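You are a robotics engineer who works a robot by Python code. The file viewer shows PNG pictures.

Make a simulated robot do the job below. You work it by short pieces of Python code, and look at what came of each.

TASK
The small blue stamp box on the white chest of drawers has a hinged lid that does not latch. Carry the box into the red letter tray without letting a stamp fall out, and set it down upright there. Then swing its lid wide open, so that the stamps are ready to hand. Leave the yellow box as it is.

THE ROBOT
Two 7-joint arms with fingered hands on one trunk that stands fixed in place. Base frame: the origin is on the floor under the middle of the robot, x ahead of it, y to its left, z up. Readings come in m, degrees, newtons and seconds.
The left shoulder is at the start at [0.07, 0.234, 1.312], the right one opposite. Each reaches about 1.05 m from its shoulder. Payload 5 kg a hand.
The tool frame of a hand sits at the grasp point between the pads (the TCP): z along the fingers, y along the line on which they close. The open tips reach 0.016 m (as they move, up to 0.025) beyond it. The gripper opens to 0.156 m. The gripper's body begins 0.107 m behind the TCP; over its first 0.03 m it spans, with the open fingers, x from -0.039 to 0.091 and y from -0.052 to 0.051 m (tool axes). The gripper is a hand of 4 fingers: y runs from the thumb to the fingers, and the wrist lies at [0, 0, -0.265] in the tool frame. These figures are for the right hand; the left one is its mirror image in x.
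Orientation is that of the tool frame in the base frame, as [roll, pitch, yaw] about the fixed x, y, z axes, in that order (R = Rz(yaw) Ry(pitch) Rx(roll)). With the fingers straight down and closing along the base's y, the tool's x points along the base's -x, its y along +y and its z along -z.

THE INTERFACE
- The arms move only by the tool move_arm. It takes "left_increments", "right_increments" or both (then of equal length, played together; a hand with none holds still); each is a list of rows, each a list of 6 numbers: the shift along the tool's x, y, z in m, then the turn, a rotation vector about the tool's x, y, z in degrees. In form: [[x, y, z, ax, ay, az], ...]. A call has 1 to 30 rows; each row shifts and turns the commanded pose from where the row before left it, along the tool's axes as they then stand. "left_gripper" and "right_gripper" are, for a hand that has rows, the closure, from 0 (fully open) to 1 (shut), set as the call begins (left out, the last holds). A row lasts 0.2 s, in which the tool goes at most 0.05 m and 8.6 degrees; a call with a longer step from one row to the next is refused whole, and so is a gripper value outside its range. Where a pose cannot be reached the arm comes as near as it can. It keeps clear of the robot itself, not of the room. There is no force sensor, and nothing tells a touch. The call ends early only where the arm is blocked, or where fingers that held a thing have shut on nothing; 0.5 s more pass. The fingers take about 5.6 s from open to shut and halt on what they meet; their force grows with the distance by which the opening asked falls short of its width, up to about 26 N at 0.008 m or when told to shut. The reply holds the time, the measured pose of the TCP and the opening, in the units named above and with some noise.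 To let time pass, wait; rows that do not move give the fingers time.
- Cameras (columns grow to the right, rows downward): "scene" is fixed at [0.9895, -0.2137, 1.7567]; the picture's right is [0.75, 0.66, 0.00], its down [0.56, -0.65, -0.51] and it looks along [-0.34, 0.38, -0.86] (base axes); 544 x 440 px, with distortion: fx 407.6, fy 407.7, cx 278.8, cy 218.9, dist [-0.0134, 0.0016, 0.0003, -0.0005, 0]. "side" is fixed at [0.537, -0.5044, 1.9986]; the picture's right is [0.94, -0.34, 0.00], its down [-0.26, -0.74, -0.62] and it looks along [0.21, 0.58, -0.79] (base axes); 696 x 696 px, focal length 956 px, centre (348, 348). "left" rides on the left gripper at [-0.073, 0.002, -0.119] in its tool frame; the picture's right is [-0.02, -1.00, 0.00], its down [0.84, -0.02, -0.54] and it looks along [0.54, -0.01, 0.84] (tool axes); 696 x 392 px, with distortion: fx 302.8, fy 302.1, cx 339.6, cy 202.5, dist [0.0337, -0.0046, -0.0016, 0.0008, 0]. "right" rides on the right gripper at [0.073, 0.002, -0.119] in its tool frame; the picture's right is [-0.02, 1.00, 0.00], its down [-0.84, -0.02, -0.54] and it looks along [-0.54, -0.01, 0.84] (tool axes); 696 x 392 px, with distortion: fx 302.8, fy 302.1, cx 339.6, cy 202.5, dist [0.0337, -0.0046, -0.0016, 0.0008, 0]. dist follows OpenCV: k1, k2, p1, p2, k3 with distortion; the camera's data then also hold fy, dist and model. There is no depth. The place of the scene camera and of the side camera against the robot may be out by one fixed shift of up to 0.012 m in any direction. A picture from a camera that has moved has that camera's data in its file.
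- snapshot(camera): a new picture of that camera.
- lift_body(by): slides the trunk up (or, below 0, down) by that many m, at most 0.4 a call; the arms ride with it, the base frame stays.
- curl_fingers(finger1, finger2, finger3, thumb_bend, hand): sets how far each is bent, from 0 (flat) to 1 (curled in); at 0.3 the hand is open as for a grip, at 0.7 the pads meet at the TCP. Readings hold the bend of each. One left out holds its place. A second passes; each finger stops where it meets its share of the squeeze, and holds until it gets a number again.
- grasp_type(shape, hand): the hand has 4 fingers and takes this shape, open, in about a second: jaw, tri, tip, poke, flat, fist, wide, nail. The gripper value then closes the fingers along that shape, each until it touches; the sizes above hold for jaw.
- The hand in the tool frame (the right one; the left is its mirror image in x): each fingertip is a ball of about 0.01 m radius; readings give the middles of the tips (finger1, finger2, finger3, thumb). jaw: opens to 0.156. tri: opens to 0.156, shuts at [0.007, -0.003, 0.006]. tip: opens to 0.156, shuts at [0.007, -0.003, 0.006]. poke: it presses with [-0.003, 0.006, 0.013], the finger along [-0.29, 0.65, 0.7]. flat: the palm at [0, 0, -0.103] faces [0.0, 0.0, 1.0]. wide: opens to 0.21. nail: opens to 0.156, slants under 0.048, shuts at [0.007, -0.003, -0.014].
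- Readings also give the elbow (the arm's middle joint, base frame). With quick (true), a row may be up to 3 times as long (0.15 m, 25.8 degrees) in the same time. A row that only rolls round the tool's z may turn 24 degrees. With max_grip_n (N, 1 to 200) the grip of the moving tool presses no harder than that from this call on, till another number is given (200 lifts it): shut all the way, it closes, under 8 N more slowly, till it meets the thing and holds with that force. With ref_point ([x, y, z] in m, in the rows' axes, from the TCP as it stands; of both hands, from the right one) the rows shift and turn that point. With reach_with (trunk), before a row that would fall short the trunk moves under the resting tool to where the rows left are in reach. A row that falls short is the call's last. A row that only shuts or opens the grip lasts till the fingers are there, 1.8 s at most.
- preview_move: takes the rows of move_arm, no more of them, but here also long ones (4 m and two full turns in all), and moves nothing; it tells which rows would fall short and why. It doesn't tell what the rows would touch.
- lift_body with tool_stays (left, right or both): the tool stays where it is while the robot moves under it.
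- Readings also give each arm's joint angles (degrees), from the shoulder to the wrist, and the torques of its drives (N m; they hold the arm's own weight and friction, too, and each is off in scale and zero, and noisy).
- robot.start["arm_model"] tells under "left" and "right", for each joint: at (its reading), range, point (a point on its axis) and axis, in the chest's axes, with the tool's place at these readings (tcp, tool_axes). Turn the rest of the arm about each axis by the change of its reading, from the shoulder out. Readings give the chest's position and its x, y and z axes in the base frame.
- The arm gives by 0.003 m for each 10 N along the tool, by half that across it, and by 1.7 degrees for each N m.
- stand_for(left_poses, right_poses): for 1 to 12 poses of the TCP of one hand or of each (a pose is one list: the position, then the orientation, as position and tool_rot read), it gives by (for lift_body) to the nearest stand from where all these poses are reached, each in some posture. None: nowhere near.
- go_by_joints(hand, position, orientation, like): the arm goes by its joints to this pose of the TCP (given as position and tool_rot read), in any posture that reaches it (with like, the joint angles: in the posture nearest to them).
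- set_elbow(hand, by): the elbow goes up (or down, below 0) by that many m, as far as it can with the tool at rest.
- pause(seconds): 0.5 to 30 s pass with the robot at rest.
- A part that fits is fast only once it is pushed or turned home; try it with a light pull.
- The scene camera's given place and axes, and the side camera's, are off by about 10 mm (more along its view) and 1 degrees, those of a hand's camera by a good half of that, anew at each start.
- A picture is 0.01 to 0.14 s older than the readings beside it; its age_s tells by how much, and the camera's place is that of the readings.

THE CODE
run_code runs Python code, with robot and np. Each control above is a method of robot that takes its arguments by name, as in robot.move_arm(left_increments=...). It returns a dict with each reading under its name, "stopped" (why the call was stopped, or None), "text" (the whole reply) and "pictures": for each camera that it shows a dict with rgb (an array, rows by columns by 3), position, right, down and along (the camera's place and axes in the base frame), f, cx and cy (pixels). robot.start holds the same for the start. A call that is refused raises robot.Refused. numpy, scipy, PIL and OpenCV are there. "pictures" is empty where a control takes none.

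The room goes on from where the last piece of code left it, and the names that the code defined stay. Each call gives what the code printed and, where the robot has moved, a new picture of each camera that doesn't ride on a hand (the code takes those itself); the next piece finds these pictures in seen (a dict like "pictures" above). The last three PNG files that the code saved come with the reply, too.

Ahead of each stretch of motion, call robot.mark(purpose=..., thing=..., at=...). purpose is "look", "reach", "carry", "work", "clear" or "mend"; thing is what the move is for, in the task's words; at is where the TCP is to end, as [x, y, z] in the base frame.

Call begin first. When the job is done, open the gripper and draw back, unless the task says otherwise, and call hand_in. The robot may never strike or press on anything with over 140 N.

Request:
begin()

```text
The code runs in /workdir/runs/start0.
t: 0.0
left_position: [0.5644, 0.4817, 1.1546]
left_tool_rot: [180.0, 0.0, 180.0]
left_finger_gap: 0.1556
left_shape: jaw
left_bend: [0.3, 0.3, 0.3, 0.3]
left_fingertips: [[-0.0224, 0.0875, 0.0066], [0.0217, 0.088, 0.0056], [0.0225, -0.0887, 0.0052], [-0.0213, -0.0885, 0.0058]]
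left_joint angles: [50.8, 72.9, -28.2, 88.7, -102.2, 113.1, -82.7]
left_joint torques: [17.47, 11.47, 14.71, 2.95, 1.16, 0.02, -0.01]
left_elbow: [0.1791, 0.5629, 1.2595]
right_position: [0.5347, 0.0224, 1.2244]
right_tool_rot: [-180.0, 0.1, -180.0]
right_finger_gap: 0.1559
right_shape: jaw
right_bend: [0.3, 0.3, 0.3, 0.3]
right_fingertips: [[0.0214, 0.0873, 0.0057], [-0.0218, 0.0872, 0.0059], [-0.0219, -0.0867, 0.006], [0.0223, -0.0868, 0.006]]
right_joint angles: [86.6, 24.1, -63.0, 109.0, 95.7, -115.2, -4.6]
right_joint torques: [24.02, -0.08, 14.49, -1.2, -0.68, 0.44, -0.29]
right_elbow: [0.404, -0.3495, 1.3046]
trunk travel left (down, up): [-0.698, 0.242]
chest position: [0.0002, 0.0012, 1.3115]
chest axes: [[1.0, 0.0, -0.0002], [0.0, 1.0, -0.0002], [0.0002, 0.0002, 1.0]]
at 0 s; pictures: scene, side
```

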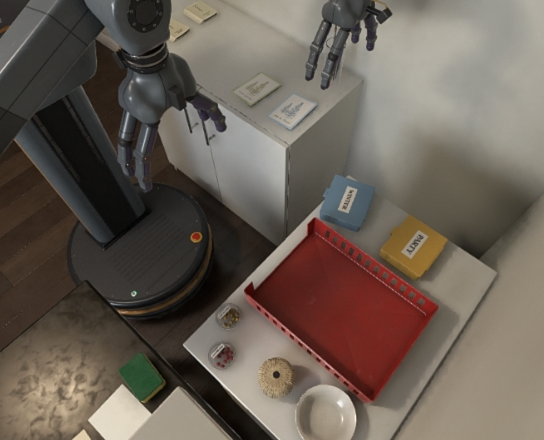

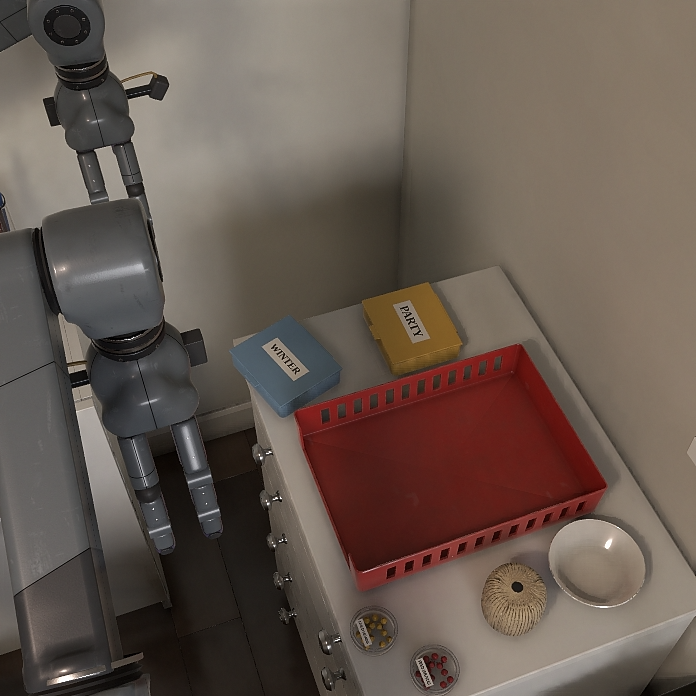

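```python
from PIL import Image
import cv2
print(robot.start.keys())
P={}
for c in ['scene','side','left','right']:
    r=robot.snapshot(camera=c)
    P[c]=r['pictures'][c]
    print(c,{k:v for k,v in P[c].items() if k!='rgb'})
    Image.fromarray(P[c]['rgb']).save(f'{c}0.png')
print(robot.start['arm_model'])
def crop(p,box,s,name):
    im=Image.fromarray(p['rgb']).crop(box); im=im.resize((im.width*s,im.height*s),Image.BICUBIC); im.save(name)
crop(P['side'],(215,270,475,440),4,'a.png')
```

```text
dict_keys(['stopped', 'text', 't', 'left_position', 'left_tool_rot', 'left_finger_gap', 'left_shape', 'left_bend', 'left_fingertips', 'left_joint angles', 'left_joint torques', 'left_elbow', 'right_position', 'right_tool_rot', 'right_finger_gap', 'right_shape', 'right_bend', 'right_fingertips', 'right_joint angles', 'right_joint torques', 'right_elbow', 'trunk travel left (down, up)', 'chest position', 'chest axes', 'pictures', 'arm_model'])
scene {'position': array([ 0.9895, -0.2137,  1.7567]), 'right': array([0.7539, 0.6569, 0.    ]), 'down': array([ 0.565 , -0.6484, -0.5102]), 'along': array([-0.3352,  0.3847, -0.86  ]), 'f': 407.6, 'cx': 278.8, 'cy': 218.9, 'fy': 407.7, 'dist': array([-0.0134,  0.0016,  0.0003, -0.0005,  0.    ]), 'model': 'radial', 'age_s': 0.037}
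side {'position': array([ 0.537 , -0.5044,  1.9986]), 'right': array([ 0.942 , -0.3357,  0.    ]), 'down': array([-0.2643, -0.7416, -0.6166]), 'along': array([ 0.207 ,  0.5808, -0.7873]), 'f': 956.1, 'cx': 348.0, 'cy': 348.0, 'age_s': 0.053}
left {'position': array([0.6371, 0.4807, 1.2725]), 'right': array([ 2.300e-02, -9.997e-01,  6.000e-04]), 'down': array([-0.8379, -0.0189,  0.5455]), 'along': array([-0.5453, -0.0131, -0.8381]), 'f': 302.8, 'cx': 339.6, 'cy': 202.5, 'fy': 302.1, 'dist': array([ 0.0337, -0.0046, -0.0016,  0.0008,  0.    ]), 'model': 'radial', 'age_s': 0.048}
right {'position': array([0.461 , 0.0235, 1.3438]), 'right': array([ 2.230e-02,  9.997e-01, -2.000e-04]), 'down': array([ 0.8387, -0.0186,  0.5443]), 'along': array([ 0.5442, -0.0124, -0.8389]), 'f': 302.8, 'cx': 339.6, 'cy': 202.5, 'fy': 302.1, 'dist': array([ 0.0337, -0.0046, -0.0016,  0.0008,  0.    ]), 'model': 'radial', 'age_s': 0.039}
{'left': {'at': [50.79, 72.94, -28.2, 88.67, -102.21, 113.12, -82.73], 'range': [[-66.0, 170.0], [-23.0, 147.0], [-147.0, 147.0], [2.0, 144.0], [-164.0, 164.0], [-115.0, 115.0], [-172.0, 172.0]], 'point': [[0.0698, 0.1567, 0.0001], [0.0698, 0.2333, 0.0001], [0.0938, 0.3341, -0.0194], [0.1795, 0.5647, -0.0519], [0.3096, 0.5805, -0.0052], [0.5631, 0.4797, 0.1077], [0.5631, 0.4797, 0.0527]], 'axis': [[0.0, -1.0, -0.0002], [0.632, -0.0001, 0.7749], [-0.2274, -0.956, 0.1853], [0.3542, -0.2584, -0.8988], [-0.9122, 0.1164, -0.3929], [0.1266, 0.992, 0.0], [-0.0003, 0.0001, 1.0]], 'slides': [False, False, False, False, False, False, False], 'tcp': [0.5632, 0.4797, -0.1569], 'tool_axes': [[-1.0, 0.0001, -0.0003], [0.0001, 1.0, -0.0001], [0.0003, -0.0001, -1.0]]}, 'right': {'at': [86.63, 24.07, -63.04, 108.97, 95.66, -115.17, -4.62], 'range': [[-66.0, 170.0], [-23.0, 147.0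], [-147.0, 147.0], [2.0, 144.0], [-164.0, 164.0], [-115.0, 115.0], [-172.0, 172.0]], 'point': [[0.0698, -0.1572, 0.0001], [0.0698, -0.2338, 0.0], [0.1659, -0.2768, -0.0056], [0.4029, -0.3504, -0.0046], [0.4451, -0.2324, 0.0558], [0.5334, 0.0214, 0.1781], [0.5334, 0.0214, 0.1231]], 'axis': [[0.0, -1.0, -0.0002], [-0.0587, 0.0002, -0.9983], [0.9115, -0.4078, -0.0536], [-0.1323, -0.4141, 0.9006], [0.0721, 0.9021, 0.4254], [0.9968, -0.0798, 0.0003], [0.0003, 0.0002, -1.0]], 'slides': [False, False, False, False, False, False, False], 'tcp': [0.5335, 0.0214, -0.0865], 'tool_axes': [[-1.0, -0.0008, -0.0003], [-0.0008, 1.0, 0.0002], [0.0003, 0.0002, -1.0]]}}
at 0 s; pictures: left0.png, right0.png, a.png
```

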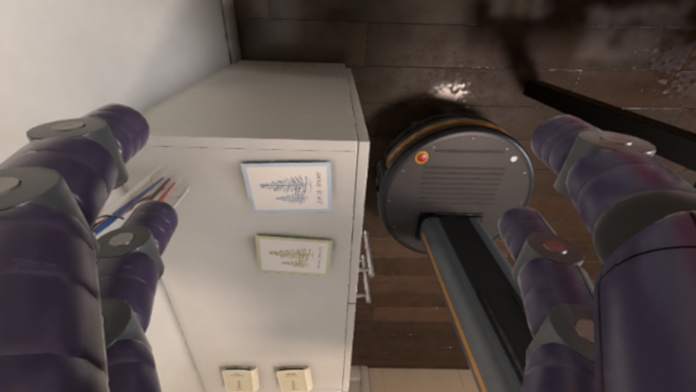

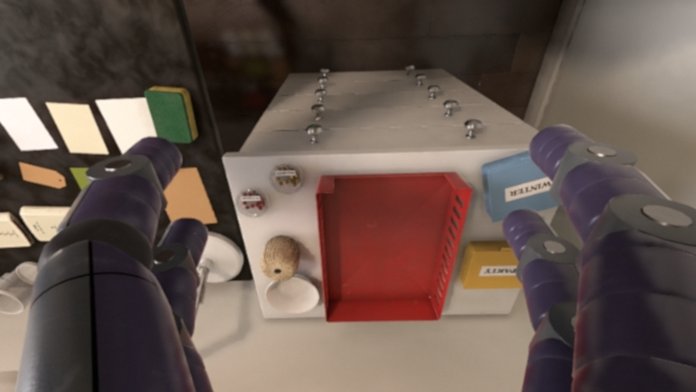

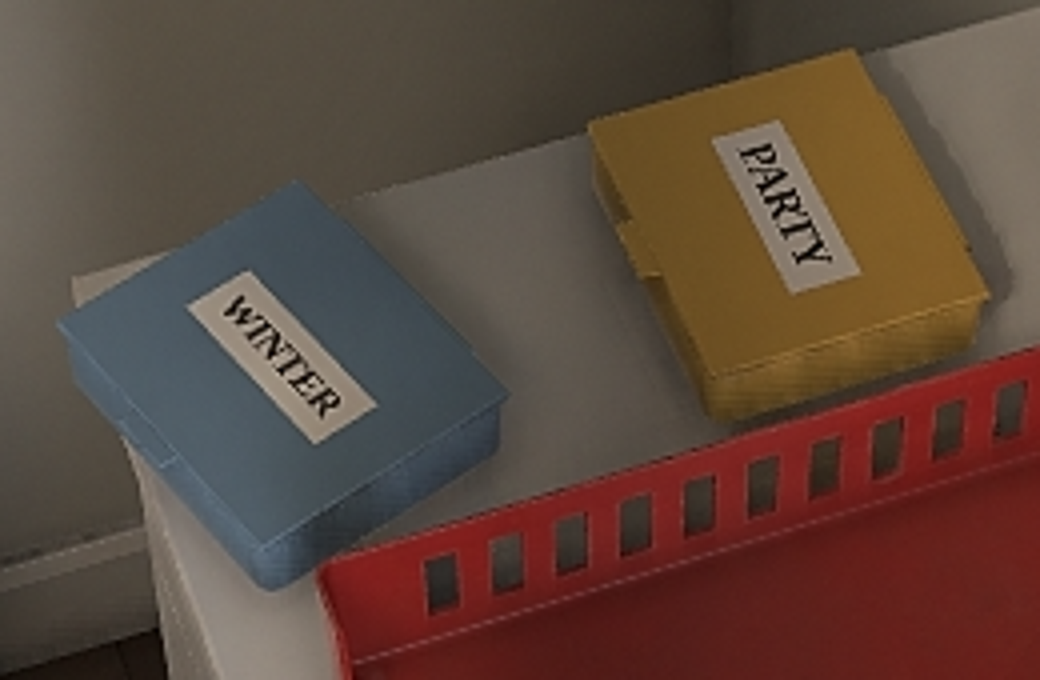

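```python
def crop(p,box,s,name,gain=1.0):
    a=np.clip(p['rgb'].astype(float)*gain,0,255).astype(np.uint8)
    im=Image.fromarray(a).crop(box); im=im.resize((im.width*s,im.height*s),Image.BICUBIC); im.save(name)
def avg(c,n=6):
    ps=[robot.snapshot(camera=c)['pictures'][c] for i in range(n)]
    p=dict(ps[0]); p['rgb']=np.mean([q['rgb'].astype(float) for q in ps],0)
    for k in ['position','right','down','along']: p[k]=np.mean([q[k] for q in ps],0)
    return p
for c in ['scene','side','right']: P[c]=avg(c)
crop(P['side'],(220,300,360,430),8,'a.png',1.5)
crop(P['scene'],(300,160,460,290),7,'b.png',1.2)
crop(P['right'],(440,130,580,320),6,'c.png')
```

```text
at 0 s; pictures: a.png, b.png, c.png
```

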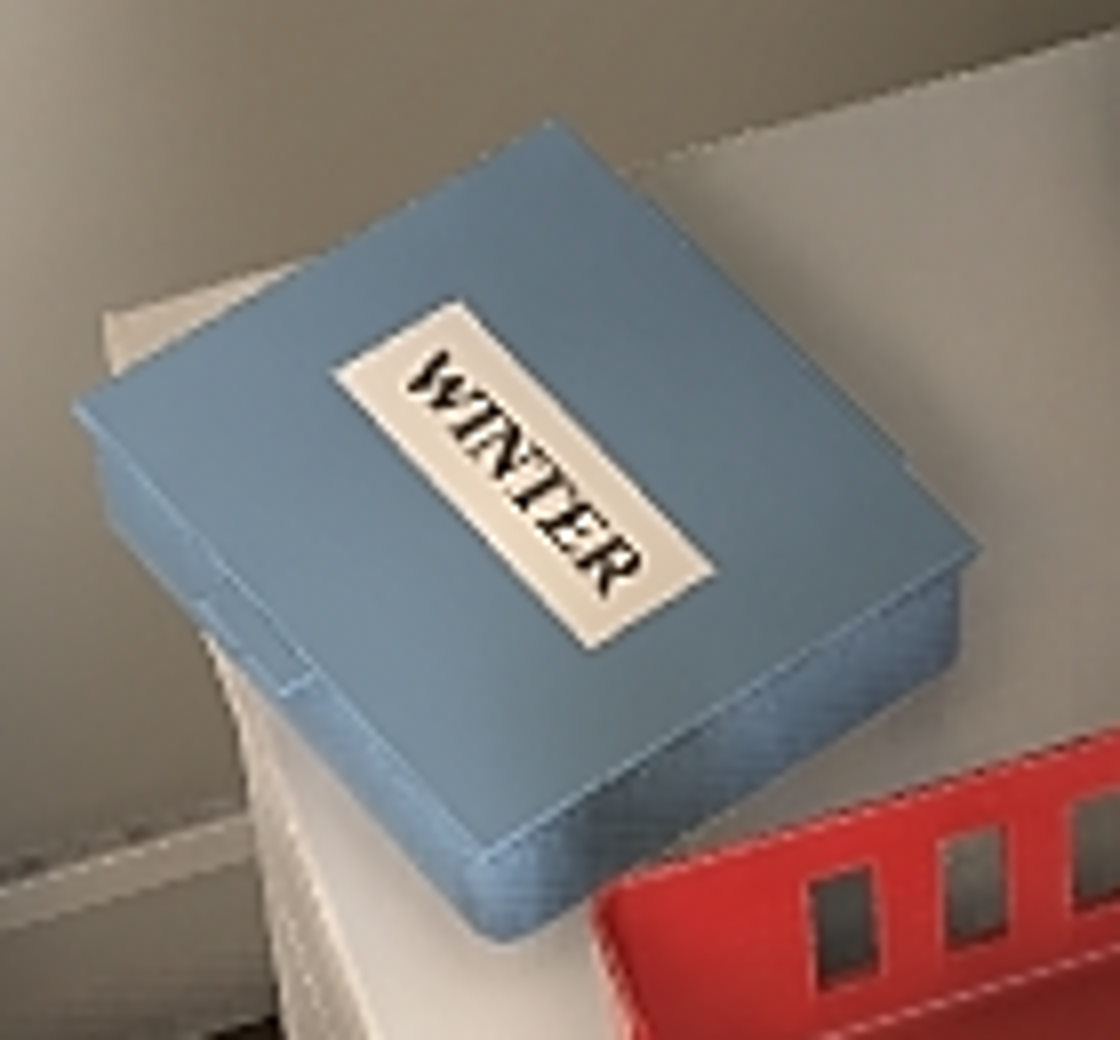

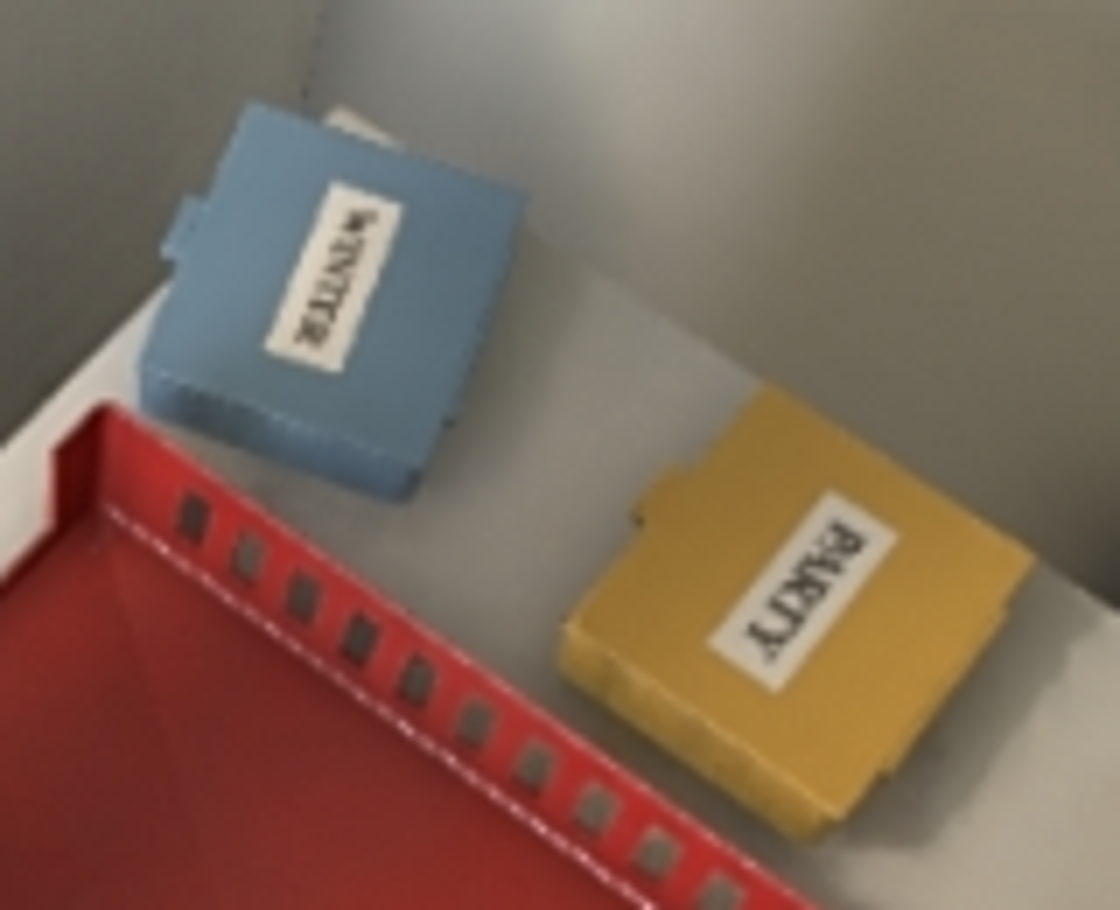

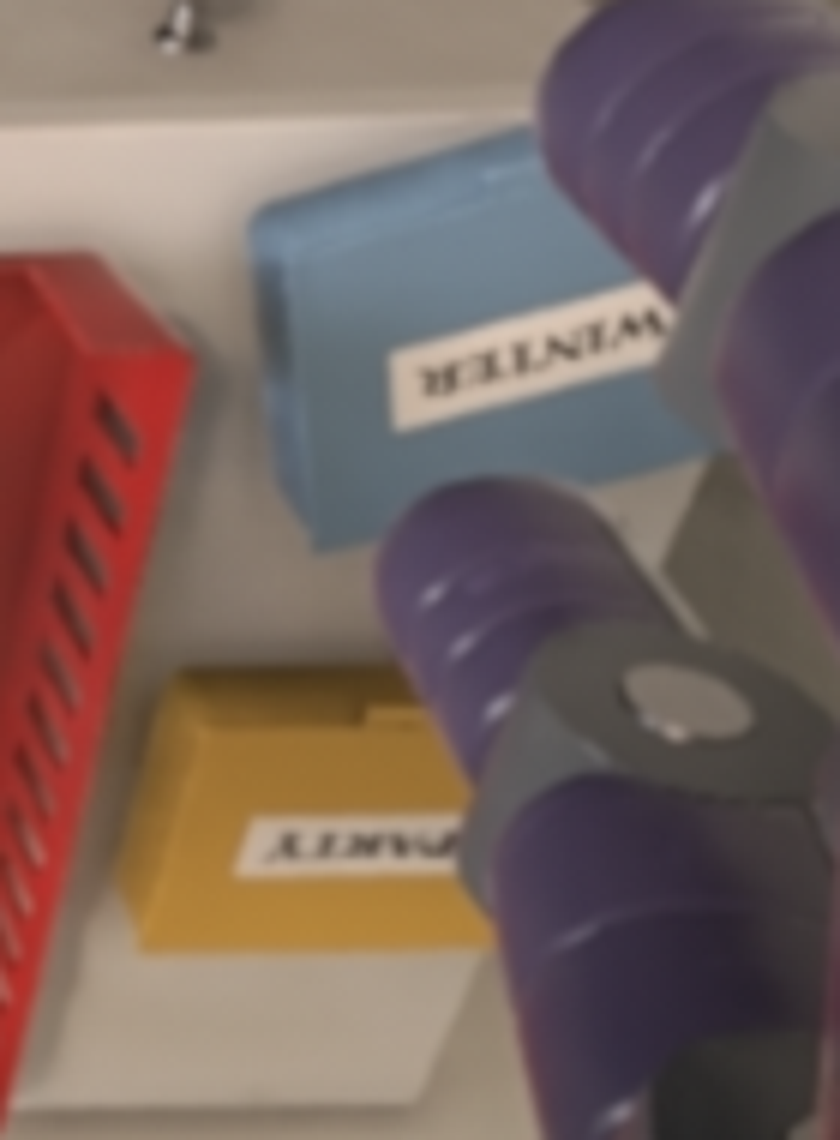

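```python
crop(P['side'],(280,250,696,696),3,'a.png',1.5)
crop(P['scene'],(170,190,510,440),4,'b.png',1.2)
crop(P['right'],(210,130,550,340),4,'c.png')
```

```text
at 0 s; pictures: a.png, b.png, c.png
```

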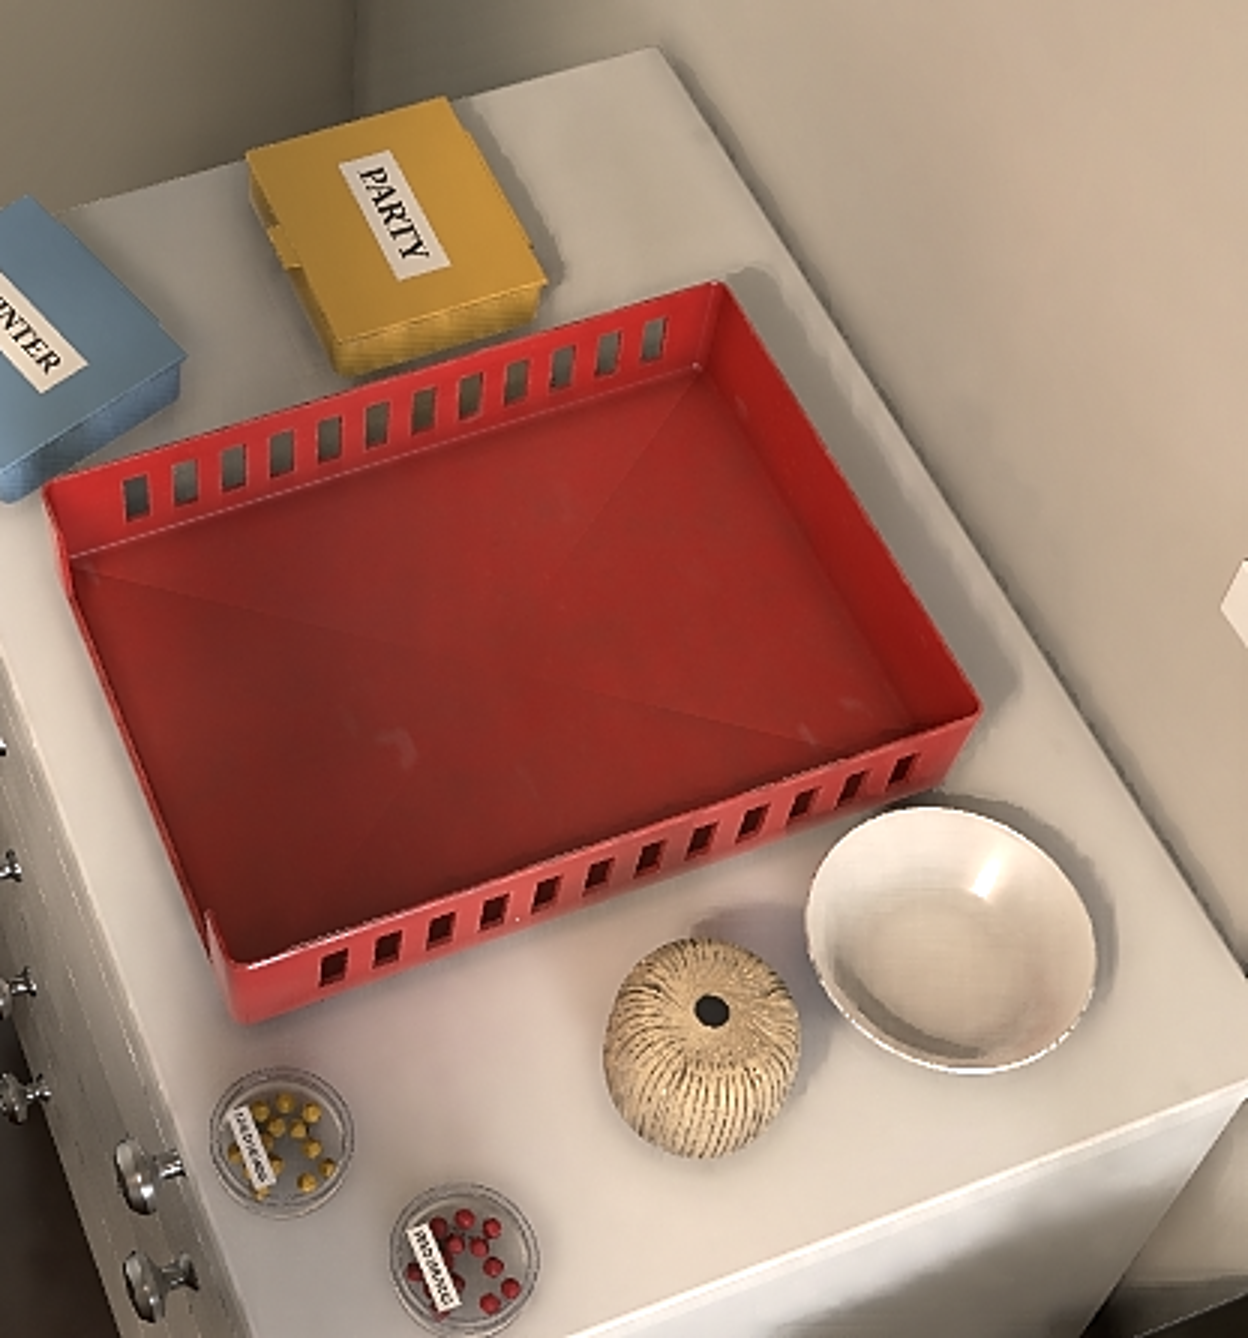

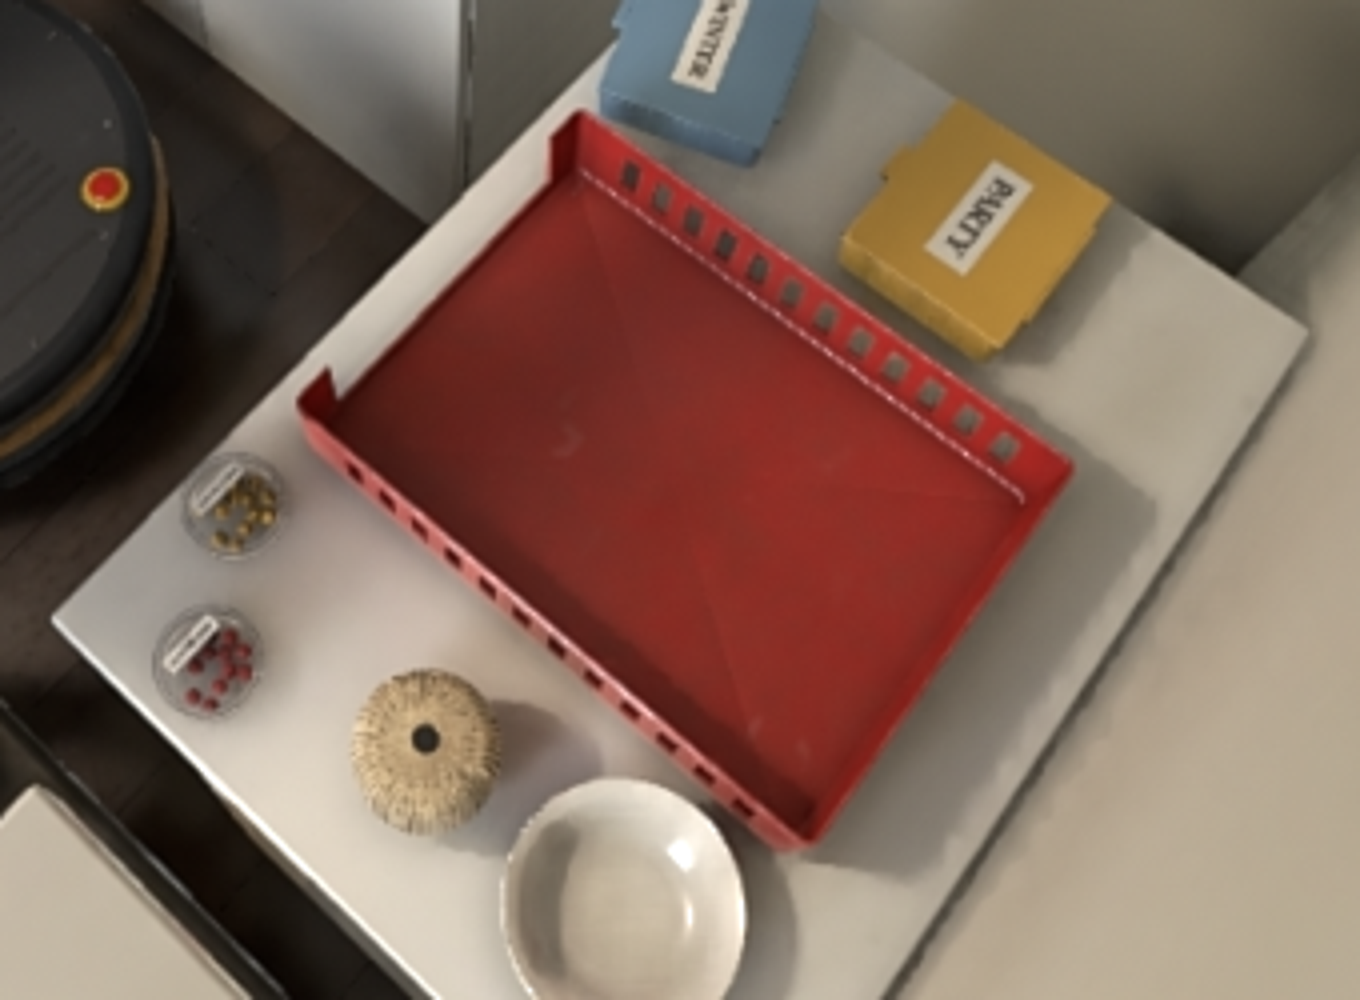

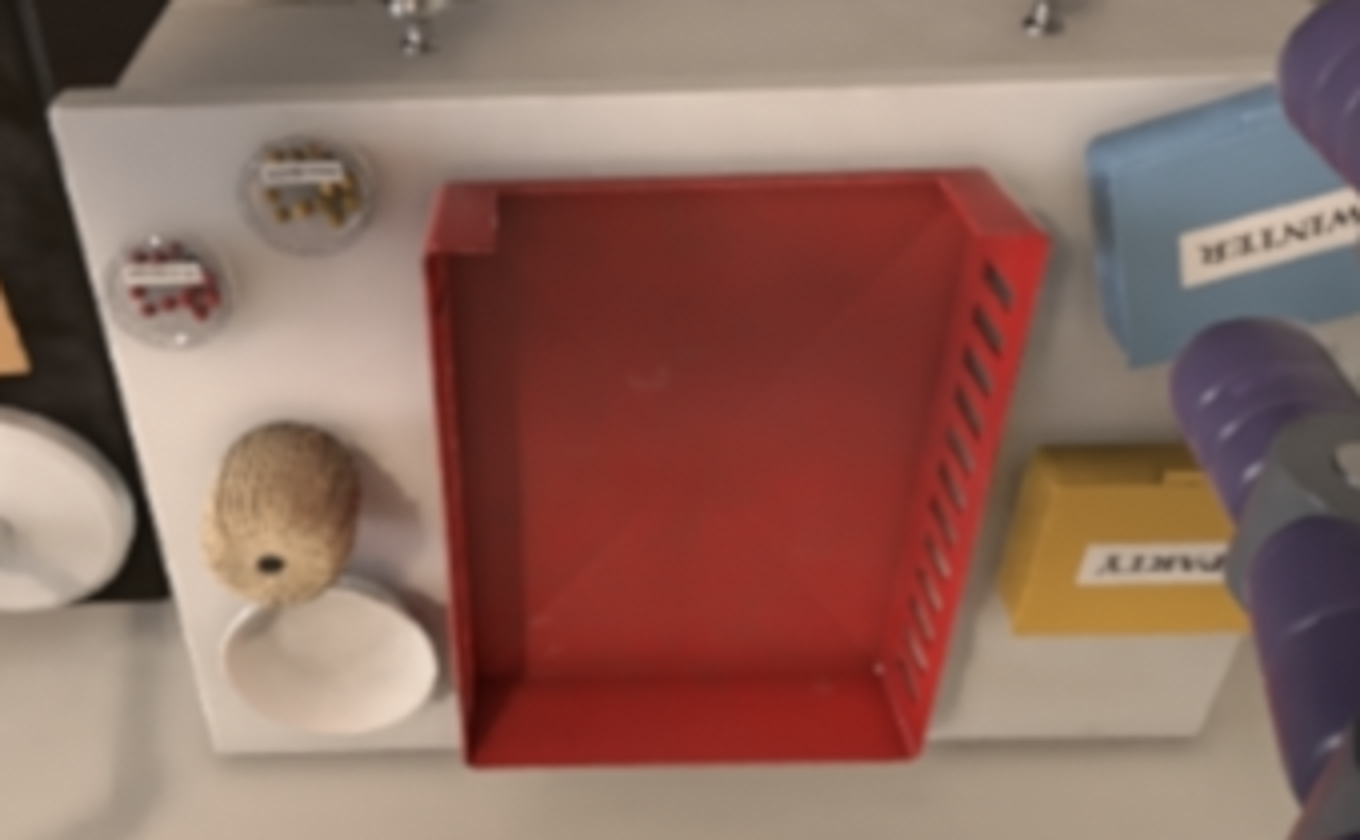

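```python
from scipy.spatial.transform import Rotation as Rot
from scipy.optimize import least_squares
def proj(p,X,d=np.zeros(6)):
    X=np.atleast_2d(X)
    R=np.array([p['right'],p['down'],p['along']])
    R=R@Rot.from_rotvec(d[3:]).as_matrix().T
    c=(X-p['position']-d[:3])@R.T
    x=c[:,0]/c[:,2]; y=c[:,1]/c[:,2]
    if 'dist' in p:
        k1,k2,p1,p2,k3=p['dist']; r2=x*x+y*y; k=1+k1*r2+k2*r2**2+k3*r2**3
        x,y=x*k+2*p1*x*y+p2*(r2+2*x*x), y*k+p1*(r2+2*y*y)+2*p2*x*y
    return np.c_[p['f']*x+p['cx'],p.get('fy',p['f'])*y+p['cy']]
def ray(p,uv,d=np.zeros(6)):
    K=np.array([[p['f'],0,p['cx']],[0,p.get('fy',p['f']),p['cy']],[0,0,1.]])
    xy=cv2.undistortPoints(np.array([[uv]],float),K,np.array(p.get('dist',np.zeros(5)))).ravel()
    R=np.array([p['right'],p['down'],p['along']])@Rot.from_rotvec(d[3:]).as_matrix().T
    v=R.T@np.r_[xy,1]; return p['position']+d[:3],v/np.linalg.norm(v)
def onz(p,uv,z,d=np.zeros(6)):
    o,v=ray(p,uv,d); return o+v*(z-o[2])/v[2]
def U(o,s): return lambda x,y:(o[0]+x/s,o[1]+y/s)
s1=U((220,300),8); c1=U((300,160),7); r1=U((440,130),6)
s2=U((280,250),3); c2=U((170,190),4); r2=U((210,130),4)
obs={
'bFL':{'side':s1(72,408),'scene':c1(249,102)},
'bBL':{'side':s1(552,120),'scene':c1(529,193)},
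'bBR':{'side':s1(980,546),'scene':c1(421,468),'right':r1(315,553)},
'bFR':{'side':s1(482,858),'scene':c1(139,365),'right':r1(290,258)},
'lFL':{'side':s1(331,374),'scene':c1(330,181)},
'lBL':{'side':s1(457,299),'scene':c1(404,205)},
'lBR':{'side':s1(718,572),'scene':c1(340,374),'right':r1(396,434)},
'lFR':{'side':s1(591,651),'scene':c1(264,348),'right':r1(390,353)},
'yFL':{'side':s2(246,152),'scene':c1(765,381)},
'yBL':{'side':s2(445,96),'scene':c1(1037,557)},
'yBR':{'side':s2(548,281),'scene':c1(838,818),'right':r1(142,952)},
'yFR':{'side':s2(335,343),'scene':c1(563,627),'right':r1(203,733)},
'ylBR':{'side':s2(450,265),'scene':c1(777,692),'right':r1(234,879)},
'ylFR':{'side':s2(398,280),'scene':c1(706,644),'right':r1(254,819)},
'tFL':{'side':s2(43,487),'scene':c2(581,109),'right':r2(1048,234)},
'tBL':{'side':s2(720,281),'scene':c2(1076,465),'right':r2(920,759)},
'tBR':{'side':s2(982,711),'scene':c2(813,845),'right':r2(467,768)},
'tFR':{'side':s2(232,969),'scene':c2(296,404),'right':r2(424,254)},
'vase':{'side':s2(712,1010),'scene':c2(426,738),'right':r2(269,564)},
'cBL':{'side':s2(657,46),'scene':c2(1309,331),'right':r2(1198,736)},
'cFR':{'scene':c2(51,621),'right':r2(52,108)},
'cFL':{'side':s1(104,314),'scene':c1(338,104)},
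'tfBL':{'side':s2(699,367),'scene':c2(1025,500),'right':r2(880,670)},
}
cams=['side','scene','right']
def tri(o,D={}):
    A=np.zeros((3,3));b=np.zeros(3)
    for c,uv in o.items():
        p,v=ray(P[c],uv,D.get(c,np.zeros(6))); M=np.eye(3)-np.outer(v,v);A+=M;b+=M@p
    return np.linalg.solve(A,b)
names=list(obs)
X0=np.array([tri(obs[n]) for n in names])
groups=[['bFL','bBL','bBR','bFR','lFL','lBL','lBR','lFR'],['yFL','yBL','yBR','yFR','ylBR','ylFR'],['tFL','tBL','tBR','tFR'],['cBL','cFR','cFL']]
def res(x):
    D={c:x[6*i:6*i+6] for i,c in enumerate(cams)}; X=dict(zip(names,x[18:].reshape(-1,3)))
    r=[]
    for n in names:
        for c,uv in obs[n].items(): r+=list((proj(P[c],X[n],D[c])[0]-uv)/0.5)
    for c in cams:
        sp,sr=(0.004,np.radians(.4)) if c=='right' else (0.011,np.radians(.8))
        r+=list(D[c][:3]/sp)+list(D[c][3:]/sr)
    for g in groups:
        z=np.array([X[n][2] for n in g]); r+=list((z-z.mean())/0.0005)
    return np.array(r)
s=least_squares(res,np.r_[np.zeros(18),X0.ravel()],loss='soft_l1',x_scale=0.01)
D={c:s.x[6*i:6*i+6] for i,c in enumerate(cams)}; X=dict(zip(names,s.x[18:].reshape(-1,3)))
np.set_printoptions(precision=4,suppress=True)
for c in cams: print(c,D[c][:3],np.degrees(D[c][3:]))
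for n,x0 in zip(names,X0): print(n,X[n],x0,[np.round(proj(P[c],X[n],D[c])[0]-uv,1) for c,uv in obs[n].items()])
for a,b in [('bFL','bFR'),('bBL','bBR'),('bFL','bBL'),('bFR','bBR'),('tFL','tBL'),('tFL','tFR')]:
    v=X[b]-X[a];print(a,b,np.linalg.norm(v),np.degrees(np.arctan2(v[1],v[0])))
```

```text
side [0.0102 0.0104 0.0012] [ 0.372   0.5155 -0.1433]
scene [-0.0039 -0.0028  0.014 ] [ 0.3544 -0.0987  0.0821]
right [-0.0005 -0.0006 -0.0014] [ 0.1712 -0.3809 -0.0361]
bFL [0.6652 0.3897 0.8889] [0.6651 0.3936 0.8594] [array([ 0.1, -0.1]), array([-0.2, -0. ])]
bBL [0.7698 0.4255 0.8889] [0.7719 0.4303 0.8593] [array([ 0.2, -0.2]), array([-0.5, -0.2])]
bBR [0.811  0.3009 0.889 ] [0.8135 0.299  0.8743] [array([-0.4,  0.4]), array([0.5, 0.1]), array([0.1, 0.4])]
bFR [0.7064 0.2674 0.8888] [0.7093 0.2685 0.8687] [array([ 0. , -0.3]), array([-0.5, -0.1]), array([-0.1,  0.1])]
lFL [0.712  0.3805 0.889 ] [0.7128 0.3809 0.8643] [array([-0.1,  0.1]), array([0.3, 0.1])]
lBL [0.7393 0.3897 0.889 ] [0.7405 0.3905 0.8641] [array([-0.1,  0. ]), array([0.1, 0.2])]
lBR [0.7654 0.3126 0.889 ] [0.7678 0.3113 0.874 ] [array([ 0.1, -0.2]), array([0. , 0.3]), array([-0.1, -0.4])]
lFR [0.738  0.3034 0.889 ] [0.7402 0.3028 0.8726] [array([-0.1, -0. ]), array([0.1, 0.2]), array([-0., -0.])]
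yFL [0.8832 0.4127 0.8902] [0.8862 0.4114 0.8687] [array([0. , 0.1]), array([ 0.1, -0.1])]
yBL [0.9938 0.4132 0.8902] [0.9973 0.4096 0.8725] [array([ 0., -0.]), array([-0.1,  0. ])]
yBR [0.9931 0.2823 0.8901] [0.9967 0.2802 0.876 ] [array([-0.5,  0. ]), array([ 0.3, -0.1]), array([-0.6,  0.6])]
yFR [0.8824 0.2818 0.8903] [0.8859 0.2792 0.8764] [array([1. , 0.1]), array([-0.1, -0.8]), array([ 0.1, -0.5])]
ylBR [0.9526 0.3078 0.8903] [0.9557 0.3046 0.8782] [array([0.2, 0.1]), array([-0., -0.]), array([ 0.2, -0.3])]
ylFR [0.9245 0.3079 0.8902] [0.9277 0.3055 0.8766] [array([-0. ,  0.2]), array([ 0.1, -0.2]), array([0. , 0.1])]
tFL [0.7175 0.2318 0.9192] [0.7203 0.2316 0.9014] [array([-0.1, -0.3]), array([-0.2,  0.1]), array([-0.2,  0.1])]
tBL [1.0596 0.2335 0.9192] [1.0636 0.2307 0.9066] [array([-0. , -0.2]), array([-0.1, -0.2]), array([-0.3,  0.3])]
tBR [ 1.0603 -0.0184  0.9194] [ 1.0645 -0.0235  0.9094] [array([-0., -0.]), array([-0. ,  0.2]), array([ 0.1, -0.2])]
tFR [ 0.7179 -0.0201  0.9195] [ 0.7216 -0.0249  0.9047] [array([ 0.5, -0. ]), array([-0.1, -0. ]), array([ 0.2, -1.2])]
vase [ 0.8886 -0.1053  0.9281] [ 0.8928 -0.1111  0.9161] [array([-0.2,  0.1]), array([0. , 0.2]), array([0.1, 0.2])]
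cBL [1.1312 0.4375 0.8527] [1.1341 0.4341 0.8408] [array([0., 0.]), array([-0.1,  0.2]), array([0.2, 0. ])]
cFR [ 0.6825 -0.1854  0.8526] [ 0.6854 -0.1893  0.842 ] [array([ 0. , -0.2]), array([-0.1,  0.1])]
cFL [0.6806 0.4383 0.8527] [0.6809 0.4392 0.8269] [array([-0.1,  0.1]), array([0.3, 0. ])]
tfBL [1.0529 0.2259 0.8624] [1.0569 0.2223 0.85  ] [array([0.2, 0. ]), array([-0.1, -0.2]), array([ 0.1, -0.1])]
bFL bFR 0.1291001611467058 -71.36667200901064
bBL bBR 0.13126545385079538 -71.67921949201865
bFL bBL 0.11056934131261945 18.90497265459557
bFR bBR 0.10986433941537765 17.778468834611157
tFL tBL 0.34206722988051547 0.2845205830711529
tFL tFR 0.25189335896985104 -89.91048339402786
at 0 s; pictures: none, as the robot has not moved
```

```python
P['left']=avg('left')
crop(P['scene'],(90,40,250,210),6,'a.png',1.6)
crop(P['scene'],(290,0,410,100),9,'b.png',1.6)
crop(P['left'],(0,60,696,392),2,'c.png',1.8)
for n,uv in [('tabL',s1(196,606)),('tabR',s1(281,695)),('tabRin',s1(313,678)),('tabLin',s1(228,590))]:
    print(n,onz(P['side'],uv,0.889,D['side']))
for n,uv in [('tabL',c1(186,195)),('tabR',c1(161,254))]:
    print(n,onz(P['scene'],uv,0.889,D['scene']))
C=np.mean([X[n] for n in ['bFL','bBL','bBR','bFR']],0); yaw=np.radians(18.5)
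Rb=Rot.from_euler('z',yaw).as_matrix()
print(C)
for uv in [s1(196,606),s1(281,695),s1(313,678)]: print(Rb.T@(onz(P['side'],uv,0.889,D['side'])-C))
for uv in [s1(560,918),s1(700,830),s1(900,705),s1(440,900),s1(300,745),s1(150,570)]: print('bottom',Rb.T@(onz(P['side'],uv,0.8527,D['side'])-C))
for uv in [r1(252,300),r1(266,430),r1(300,197),r1(500,132)]: print('bottom r',Rb.T@(onz(P['right'],uv,0.8527,D['right'])-C))
print('wall',onz(P['side'],(230,432),0,D['side']))
```

```text
tabL [0.6741 0.3376 0.889 ]
tabR [0.6829 0.3132 0.889 ]
tabRin [0.6894 0.3148 0.889 ]
tabLin [0.6805 0.3391 0.889 ]
tabL [0.6741 0.3391 0.889 ]
tabR [0.6835 0.3117 0.889 ]
[0.7381 0.3459 0.8889]
[-0.0633  0.0125  0.0001]
[-0.0627 -0.0135  0.0001]
[-0.056  -0.014   0.0001]
bottom [-0.0391 -0.0625 -0.0362]
bottom [-0.0077 -0.0628 -0.0362]
bottom [ 0.038  -0.0634 -0.0362]
bottom [-0.0538 -0.0457 -0.0362]
bottom [-0.0539 -0.0014 -0.0362]
bottom [-0.0528  0.0493 -0.0362]
bottom r [-0.0194 -0.064  -0.0362]
bottom r [ 0.0311 -0.0644 -0.0362]
bottom r [-0.0503 -0.0476 -0.0362]
bottom r [-0.052   0.0073 -0.0362]
wall [0.6936 0.8473 0.    ]
at 0 s; pictures: a.png, b.png, c.png
```

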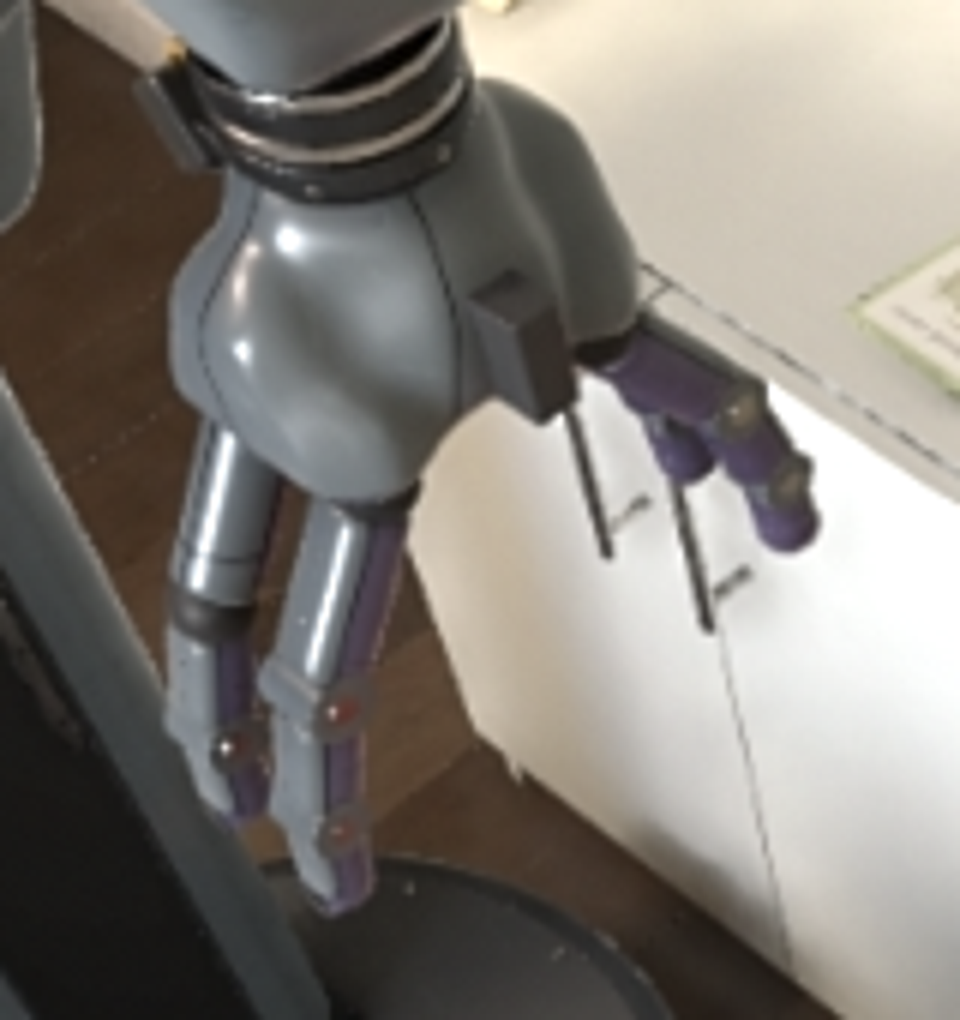

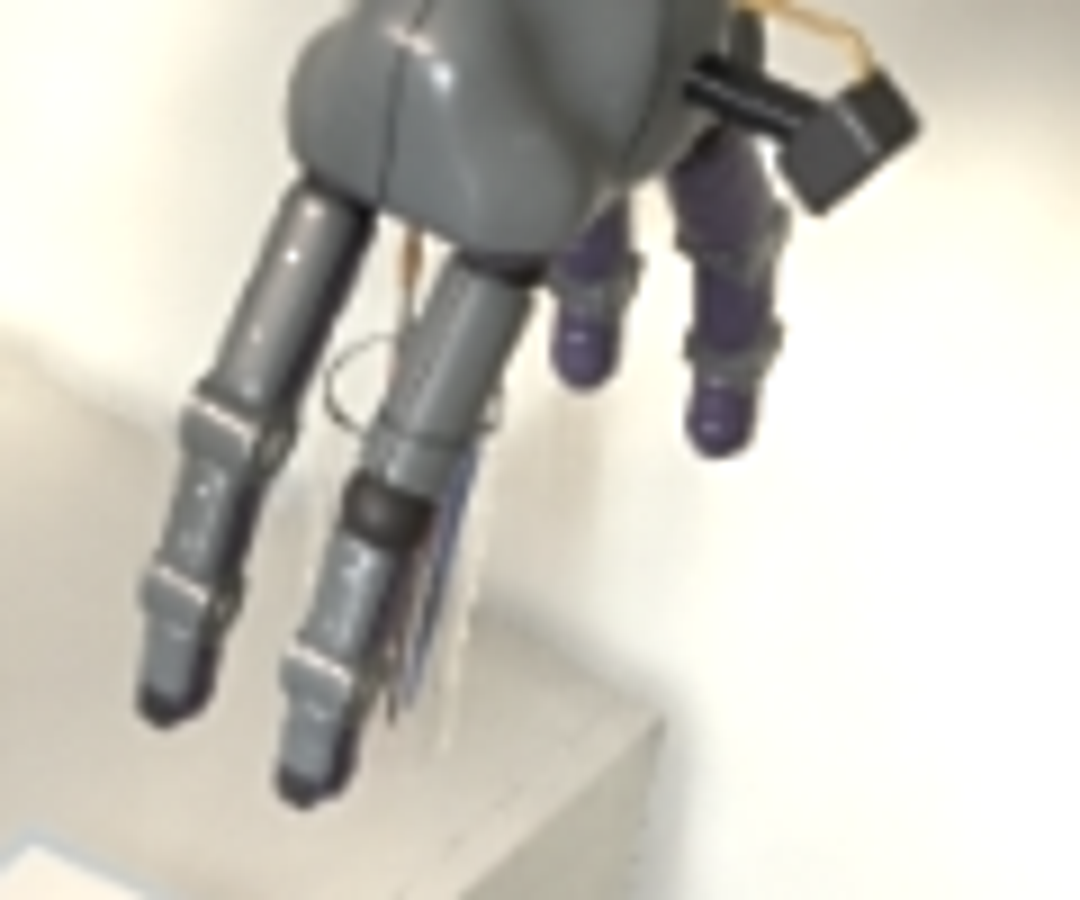

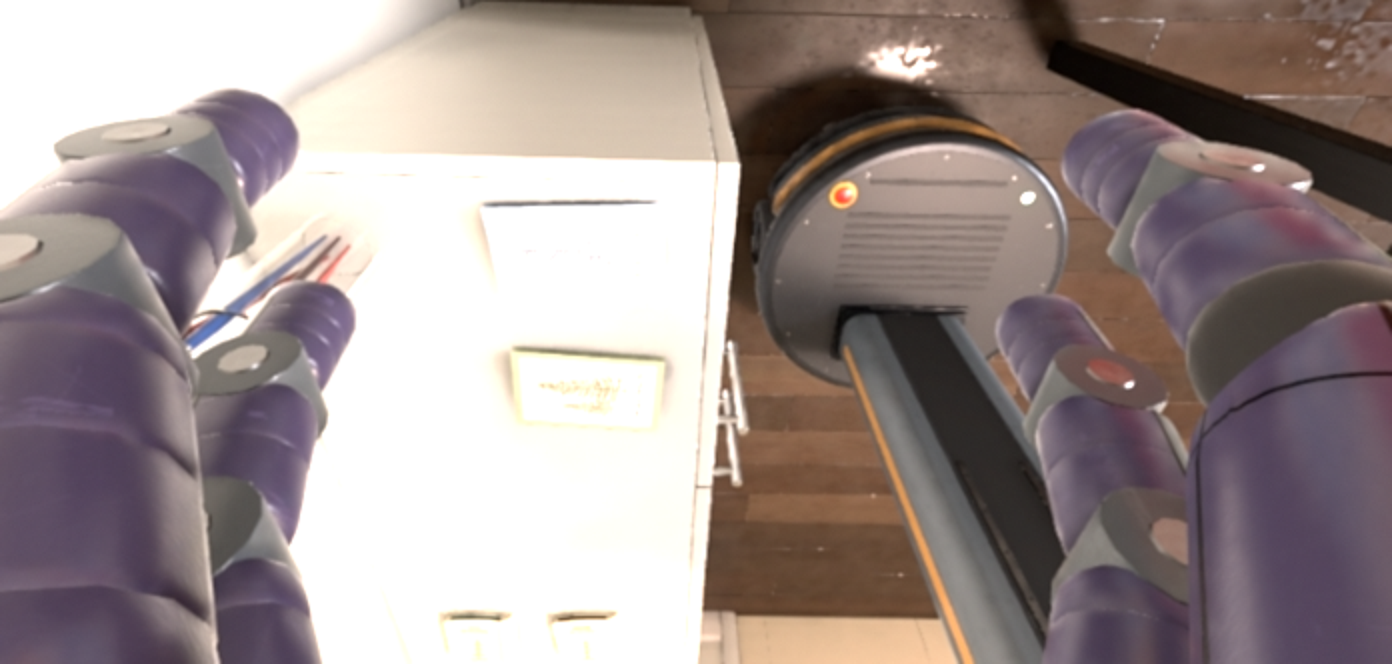

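```python
st=robot.snapshot(camera='left')
def pose(r,h): return np.array(r[h+'_position']),Rot.from_euler('xyz',r[h+'_tool_rot'],degrees=True).as_matrix()
p0,R0=pose(robot.start,'left')
l1=U((0,60),2)
def toolx(uv,x):
    o,v=ray(P['left'],uv); o=R0.T@(o-p0); v=R0.T@v; return o+v*(x-o[0])/v[0]
for w in [0.010,0.012]:
    print(w)
    for n,uv,x in [('nearL dip',(135,131),-.022-w),('nearL pip',(-5,250),-.022-w),('farL dip',(245,358),.022-w),('nearR dip',(1232,158),-.022-w),('farR dip',(1110,374),.022-w),('farR pip',(1180,545),.022-w)]:
        print(n,toolx(l1(*uv),x))
for n,uv,x in [('nearL tip',(236,143),-.022),('farL tip',(310,322),.022),('nearR tip',(1122,163),-.022),('farR tip',(1041,335),.022)]: print(n,toolx(l1(*uv),x))
print(st.keys())
```

```text
0.01
nearL dip [-0.032   0.0978 -0.0072]
nearL pip [-0.032   0.0829 -0.0506]
farL dip [ 0.012   0.0875 -0.019 ]
nearR dip [-0.032 -0.104 -0.009]
farR dip [ 0.012  -0.094  -0.0193]
farR pip [ 0.012  -0.0806 -0.0594]
0.012
nearL dip [-0.034   0.093  -0.0127]
nearL pip [-0.034   0.0788 -0.0539]
farL dip [ 0.01    0.0854 -0.0213]
nearR dip [-0.034  -0.099  -0.0143]
farR dip [ 0.01   -0.0918 -0.0216]
farR pip [ 0.01   -0.0788 -0.0608]
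nearL tip [-0.022   0.0967  0.0145]
farL tip [0.022  0.0904 0.007 ]
nearR tip [-0.022  -0.1023  0.0139]
farR tip [ 0.022  -0.0963  0.0071]
dict_keys(['stopped', 'text', 'taken', 'pictures'])
at 0 s; pictures: none, as the robot has not moved
```

```python
from scipy.spatial.transform import Slerp
from scipy.interpolate import CubicSpline
Rdown=np.diag([-1.,1,-1])
def Rz(a): return Rot.from_euler('z',a,degrees=True).as_matrix()
def Ry(a): return Rot.from_euler('y',a,degrees=True).as_matrix()
def rows_of(start,poses):
    p,R=start; out=[]
    for q,S in poses:
        out.append([float(v) for v in np.r_[R.T@(np.array(q)-p),Rot.from_matrix(R.T@S).as_rotvec(degrees=True)]]); p,R=np.array(q),S
    return out
def ease(n): 
    t=np.arange(1,n+1)/n; return 0.5-0.5*np.cos(np.pi*t)
def bez(pts,t):
    pts=[np.array(p,float) for p in pts]
    while len(pts)>1: pts=[a*(1-t)+b*t for a,b in zip(pts,pts[1:])]
    return pts[0]
def path(start,ctrl,R1,n,rs=(0,1)):
    sl=Slerp([0,1],Rot.from_matrix([start[1],R1]))
    return [(bez([start[0]]+list(ctrl),t),sl(np.clip((t-rs[0])/(rs[1]-rs[0]),0,1)).as_matrix()) for t in ease(n)]
cmd={h:pose(robot.start,h) for h in ['left','right']}
Rg=Rz(18.5)@Rdown
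for sgn in [90,-90]:
    Ro=Ry(-38)@Rz(sgn)@Rdown
    L=[([.738,.346,.97],Rg),([.738,.346,.878],Rg),([.738,.346,.98],Rg),([.84,.106,.98],Rdown),([.84,.106,.882],Rdown),([.84,.106,.96],Rdown),([.76,.106,.95],Ro),([.78,.106,.89],Ro),([.85,.106,.99],Ry(-20)@Rz(sgn)@Rdown),([.95,.106,.97],Ry(0)@Rz(sgn)@Rdown)]
    print(sgn,Ro[:,2],robot.preview_move(left_increments=rows_of(cmd['left'],L))['text'])
    print('R',robot.preview_move(right_increments=rows_of(cmd['right'],L[6:]))['text'])
```

```text
90 [ 0.6157  0.     -0.788 ] left hand would fall short: row 4, 5, 6, 10 (row 4: joint 5 at its end (1 is at the shoulder); short by 0.01 m and 1.0 degrees; no clear posture reaches the last pose from here; with reach_with the robot looks for a place from which the rows are in reach)
left fingertips at the last pose, as now bent (base frame): [[0.861, 0.126, 0.964], [0.861, 0.082, 0.964], [1.037, 0.082, 0.964], [1.037, 0.126, 0.964]]
R right hand would fall short: row 4 (row 4: the arm is stretched; short by 0.093 m and 18.0 degrees; no clear posture reaches the last pose from here; with reach_with the robot looks for a place from which the rows are in reach)
right fingertips at the last pose, as now bent (base frame): [[0.861, 0.084, 0.964], [0.861, 0.128, 0.964], [1.035, 0.128, 0.964], [1.035, 0.084, 0.964]]
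-90 [ 0.6157  0.     -0.788 ] left hand would fall short: row 4, 5, 6, 10 (row 4: joint 5 at its end (1 is at the shoulder); short by 0.01 m and 1.0 degrees; no clear posture reaches the last pose from here; with reach_with the robot looks for a place from which the rows are in reach)
left fingertips at the last pose, as now bent (base frame): [[1.037, 0.082, 0.964], [1.037, 0.126, 0.964], [0.861, 0.126, 0.964], [0.861, 0.082, 0.964]]
R right hand would fall short: row 4 (row 4: the arm is stretched; short by 0.093 m and 18.0 degrees; no clear posture reaches the last pose from here; with reach_with the robot looks for a place from which the rows are in reach)
right fingertips at the last pose, as now bent (base frame): [[1.035, 0.128, 0.964], [1.035, 0.084, 0.964], [0.861, 0.084, 0.964], [0.861, 0.128, 0.964]]
at 0 s; pictures: scene, side
```

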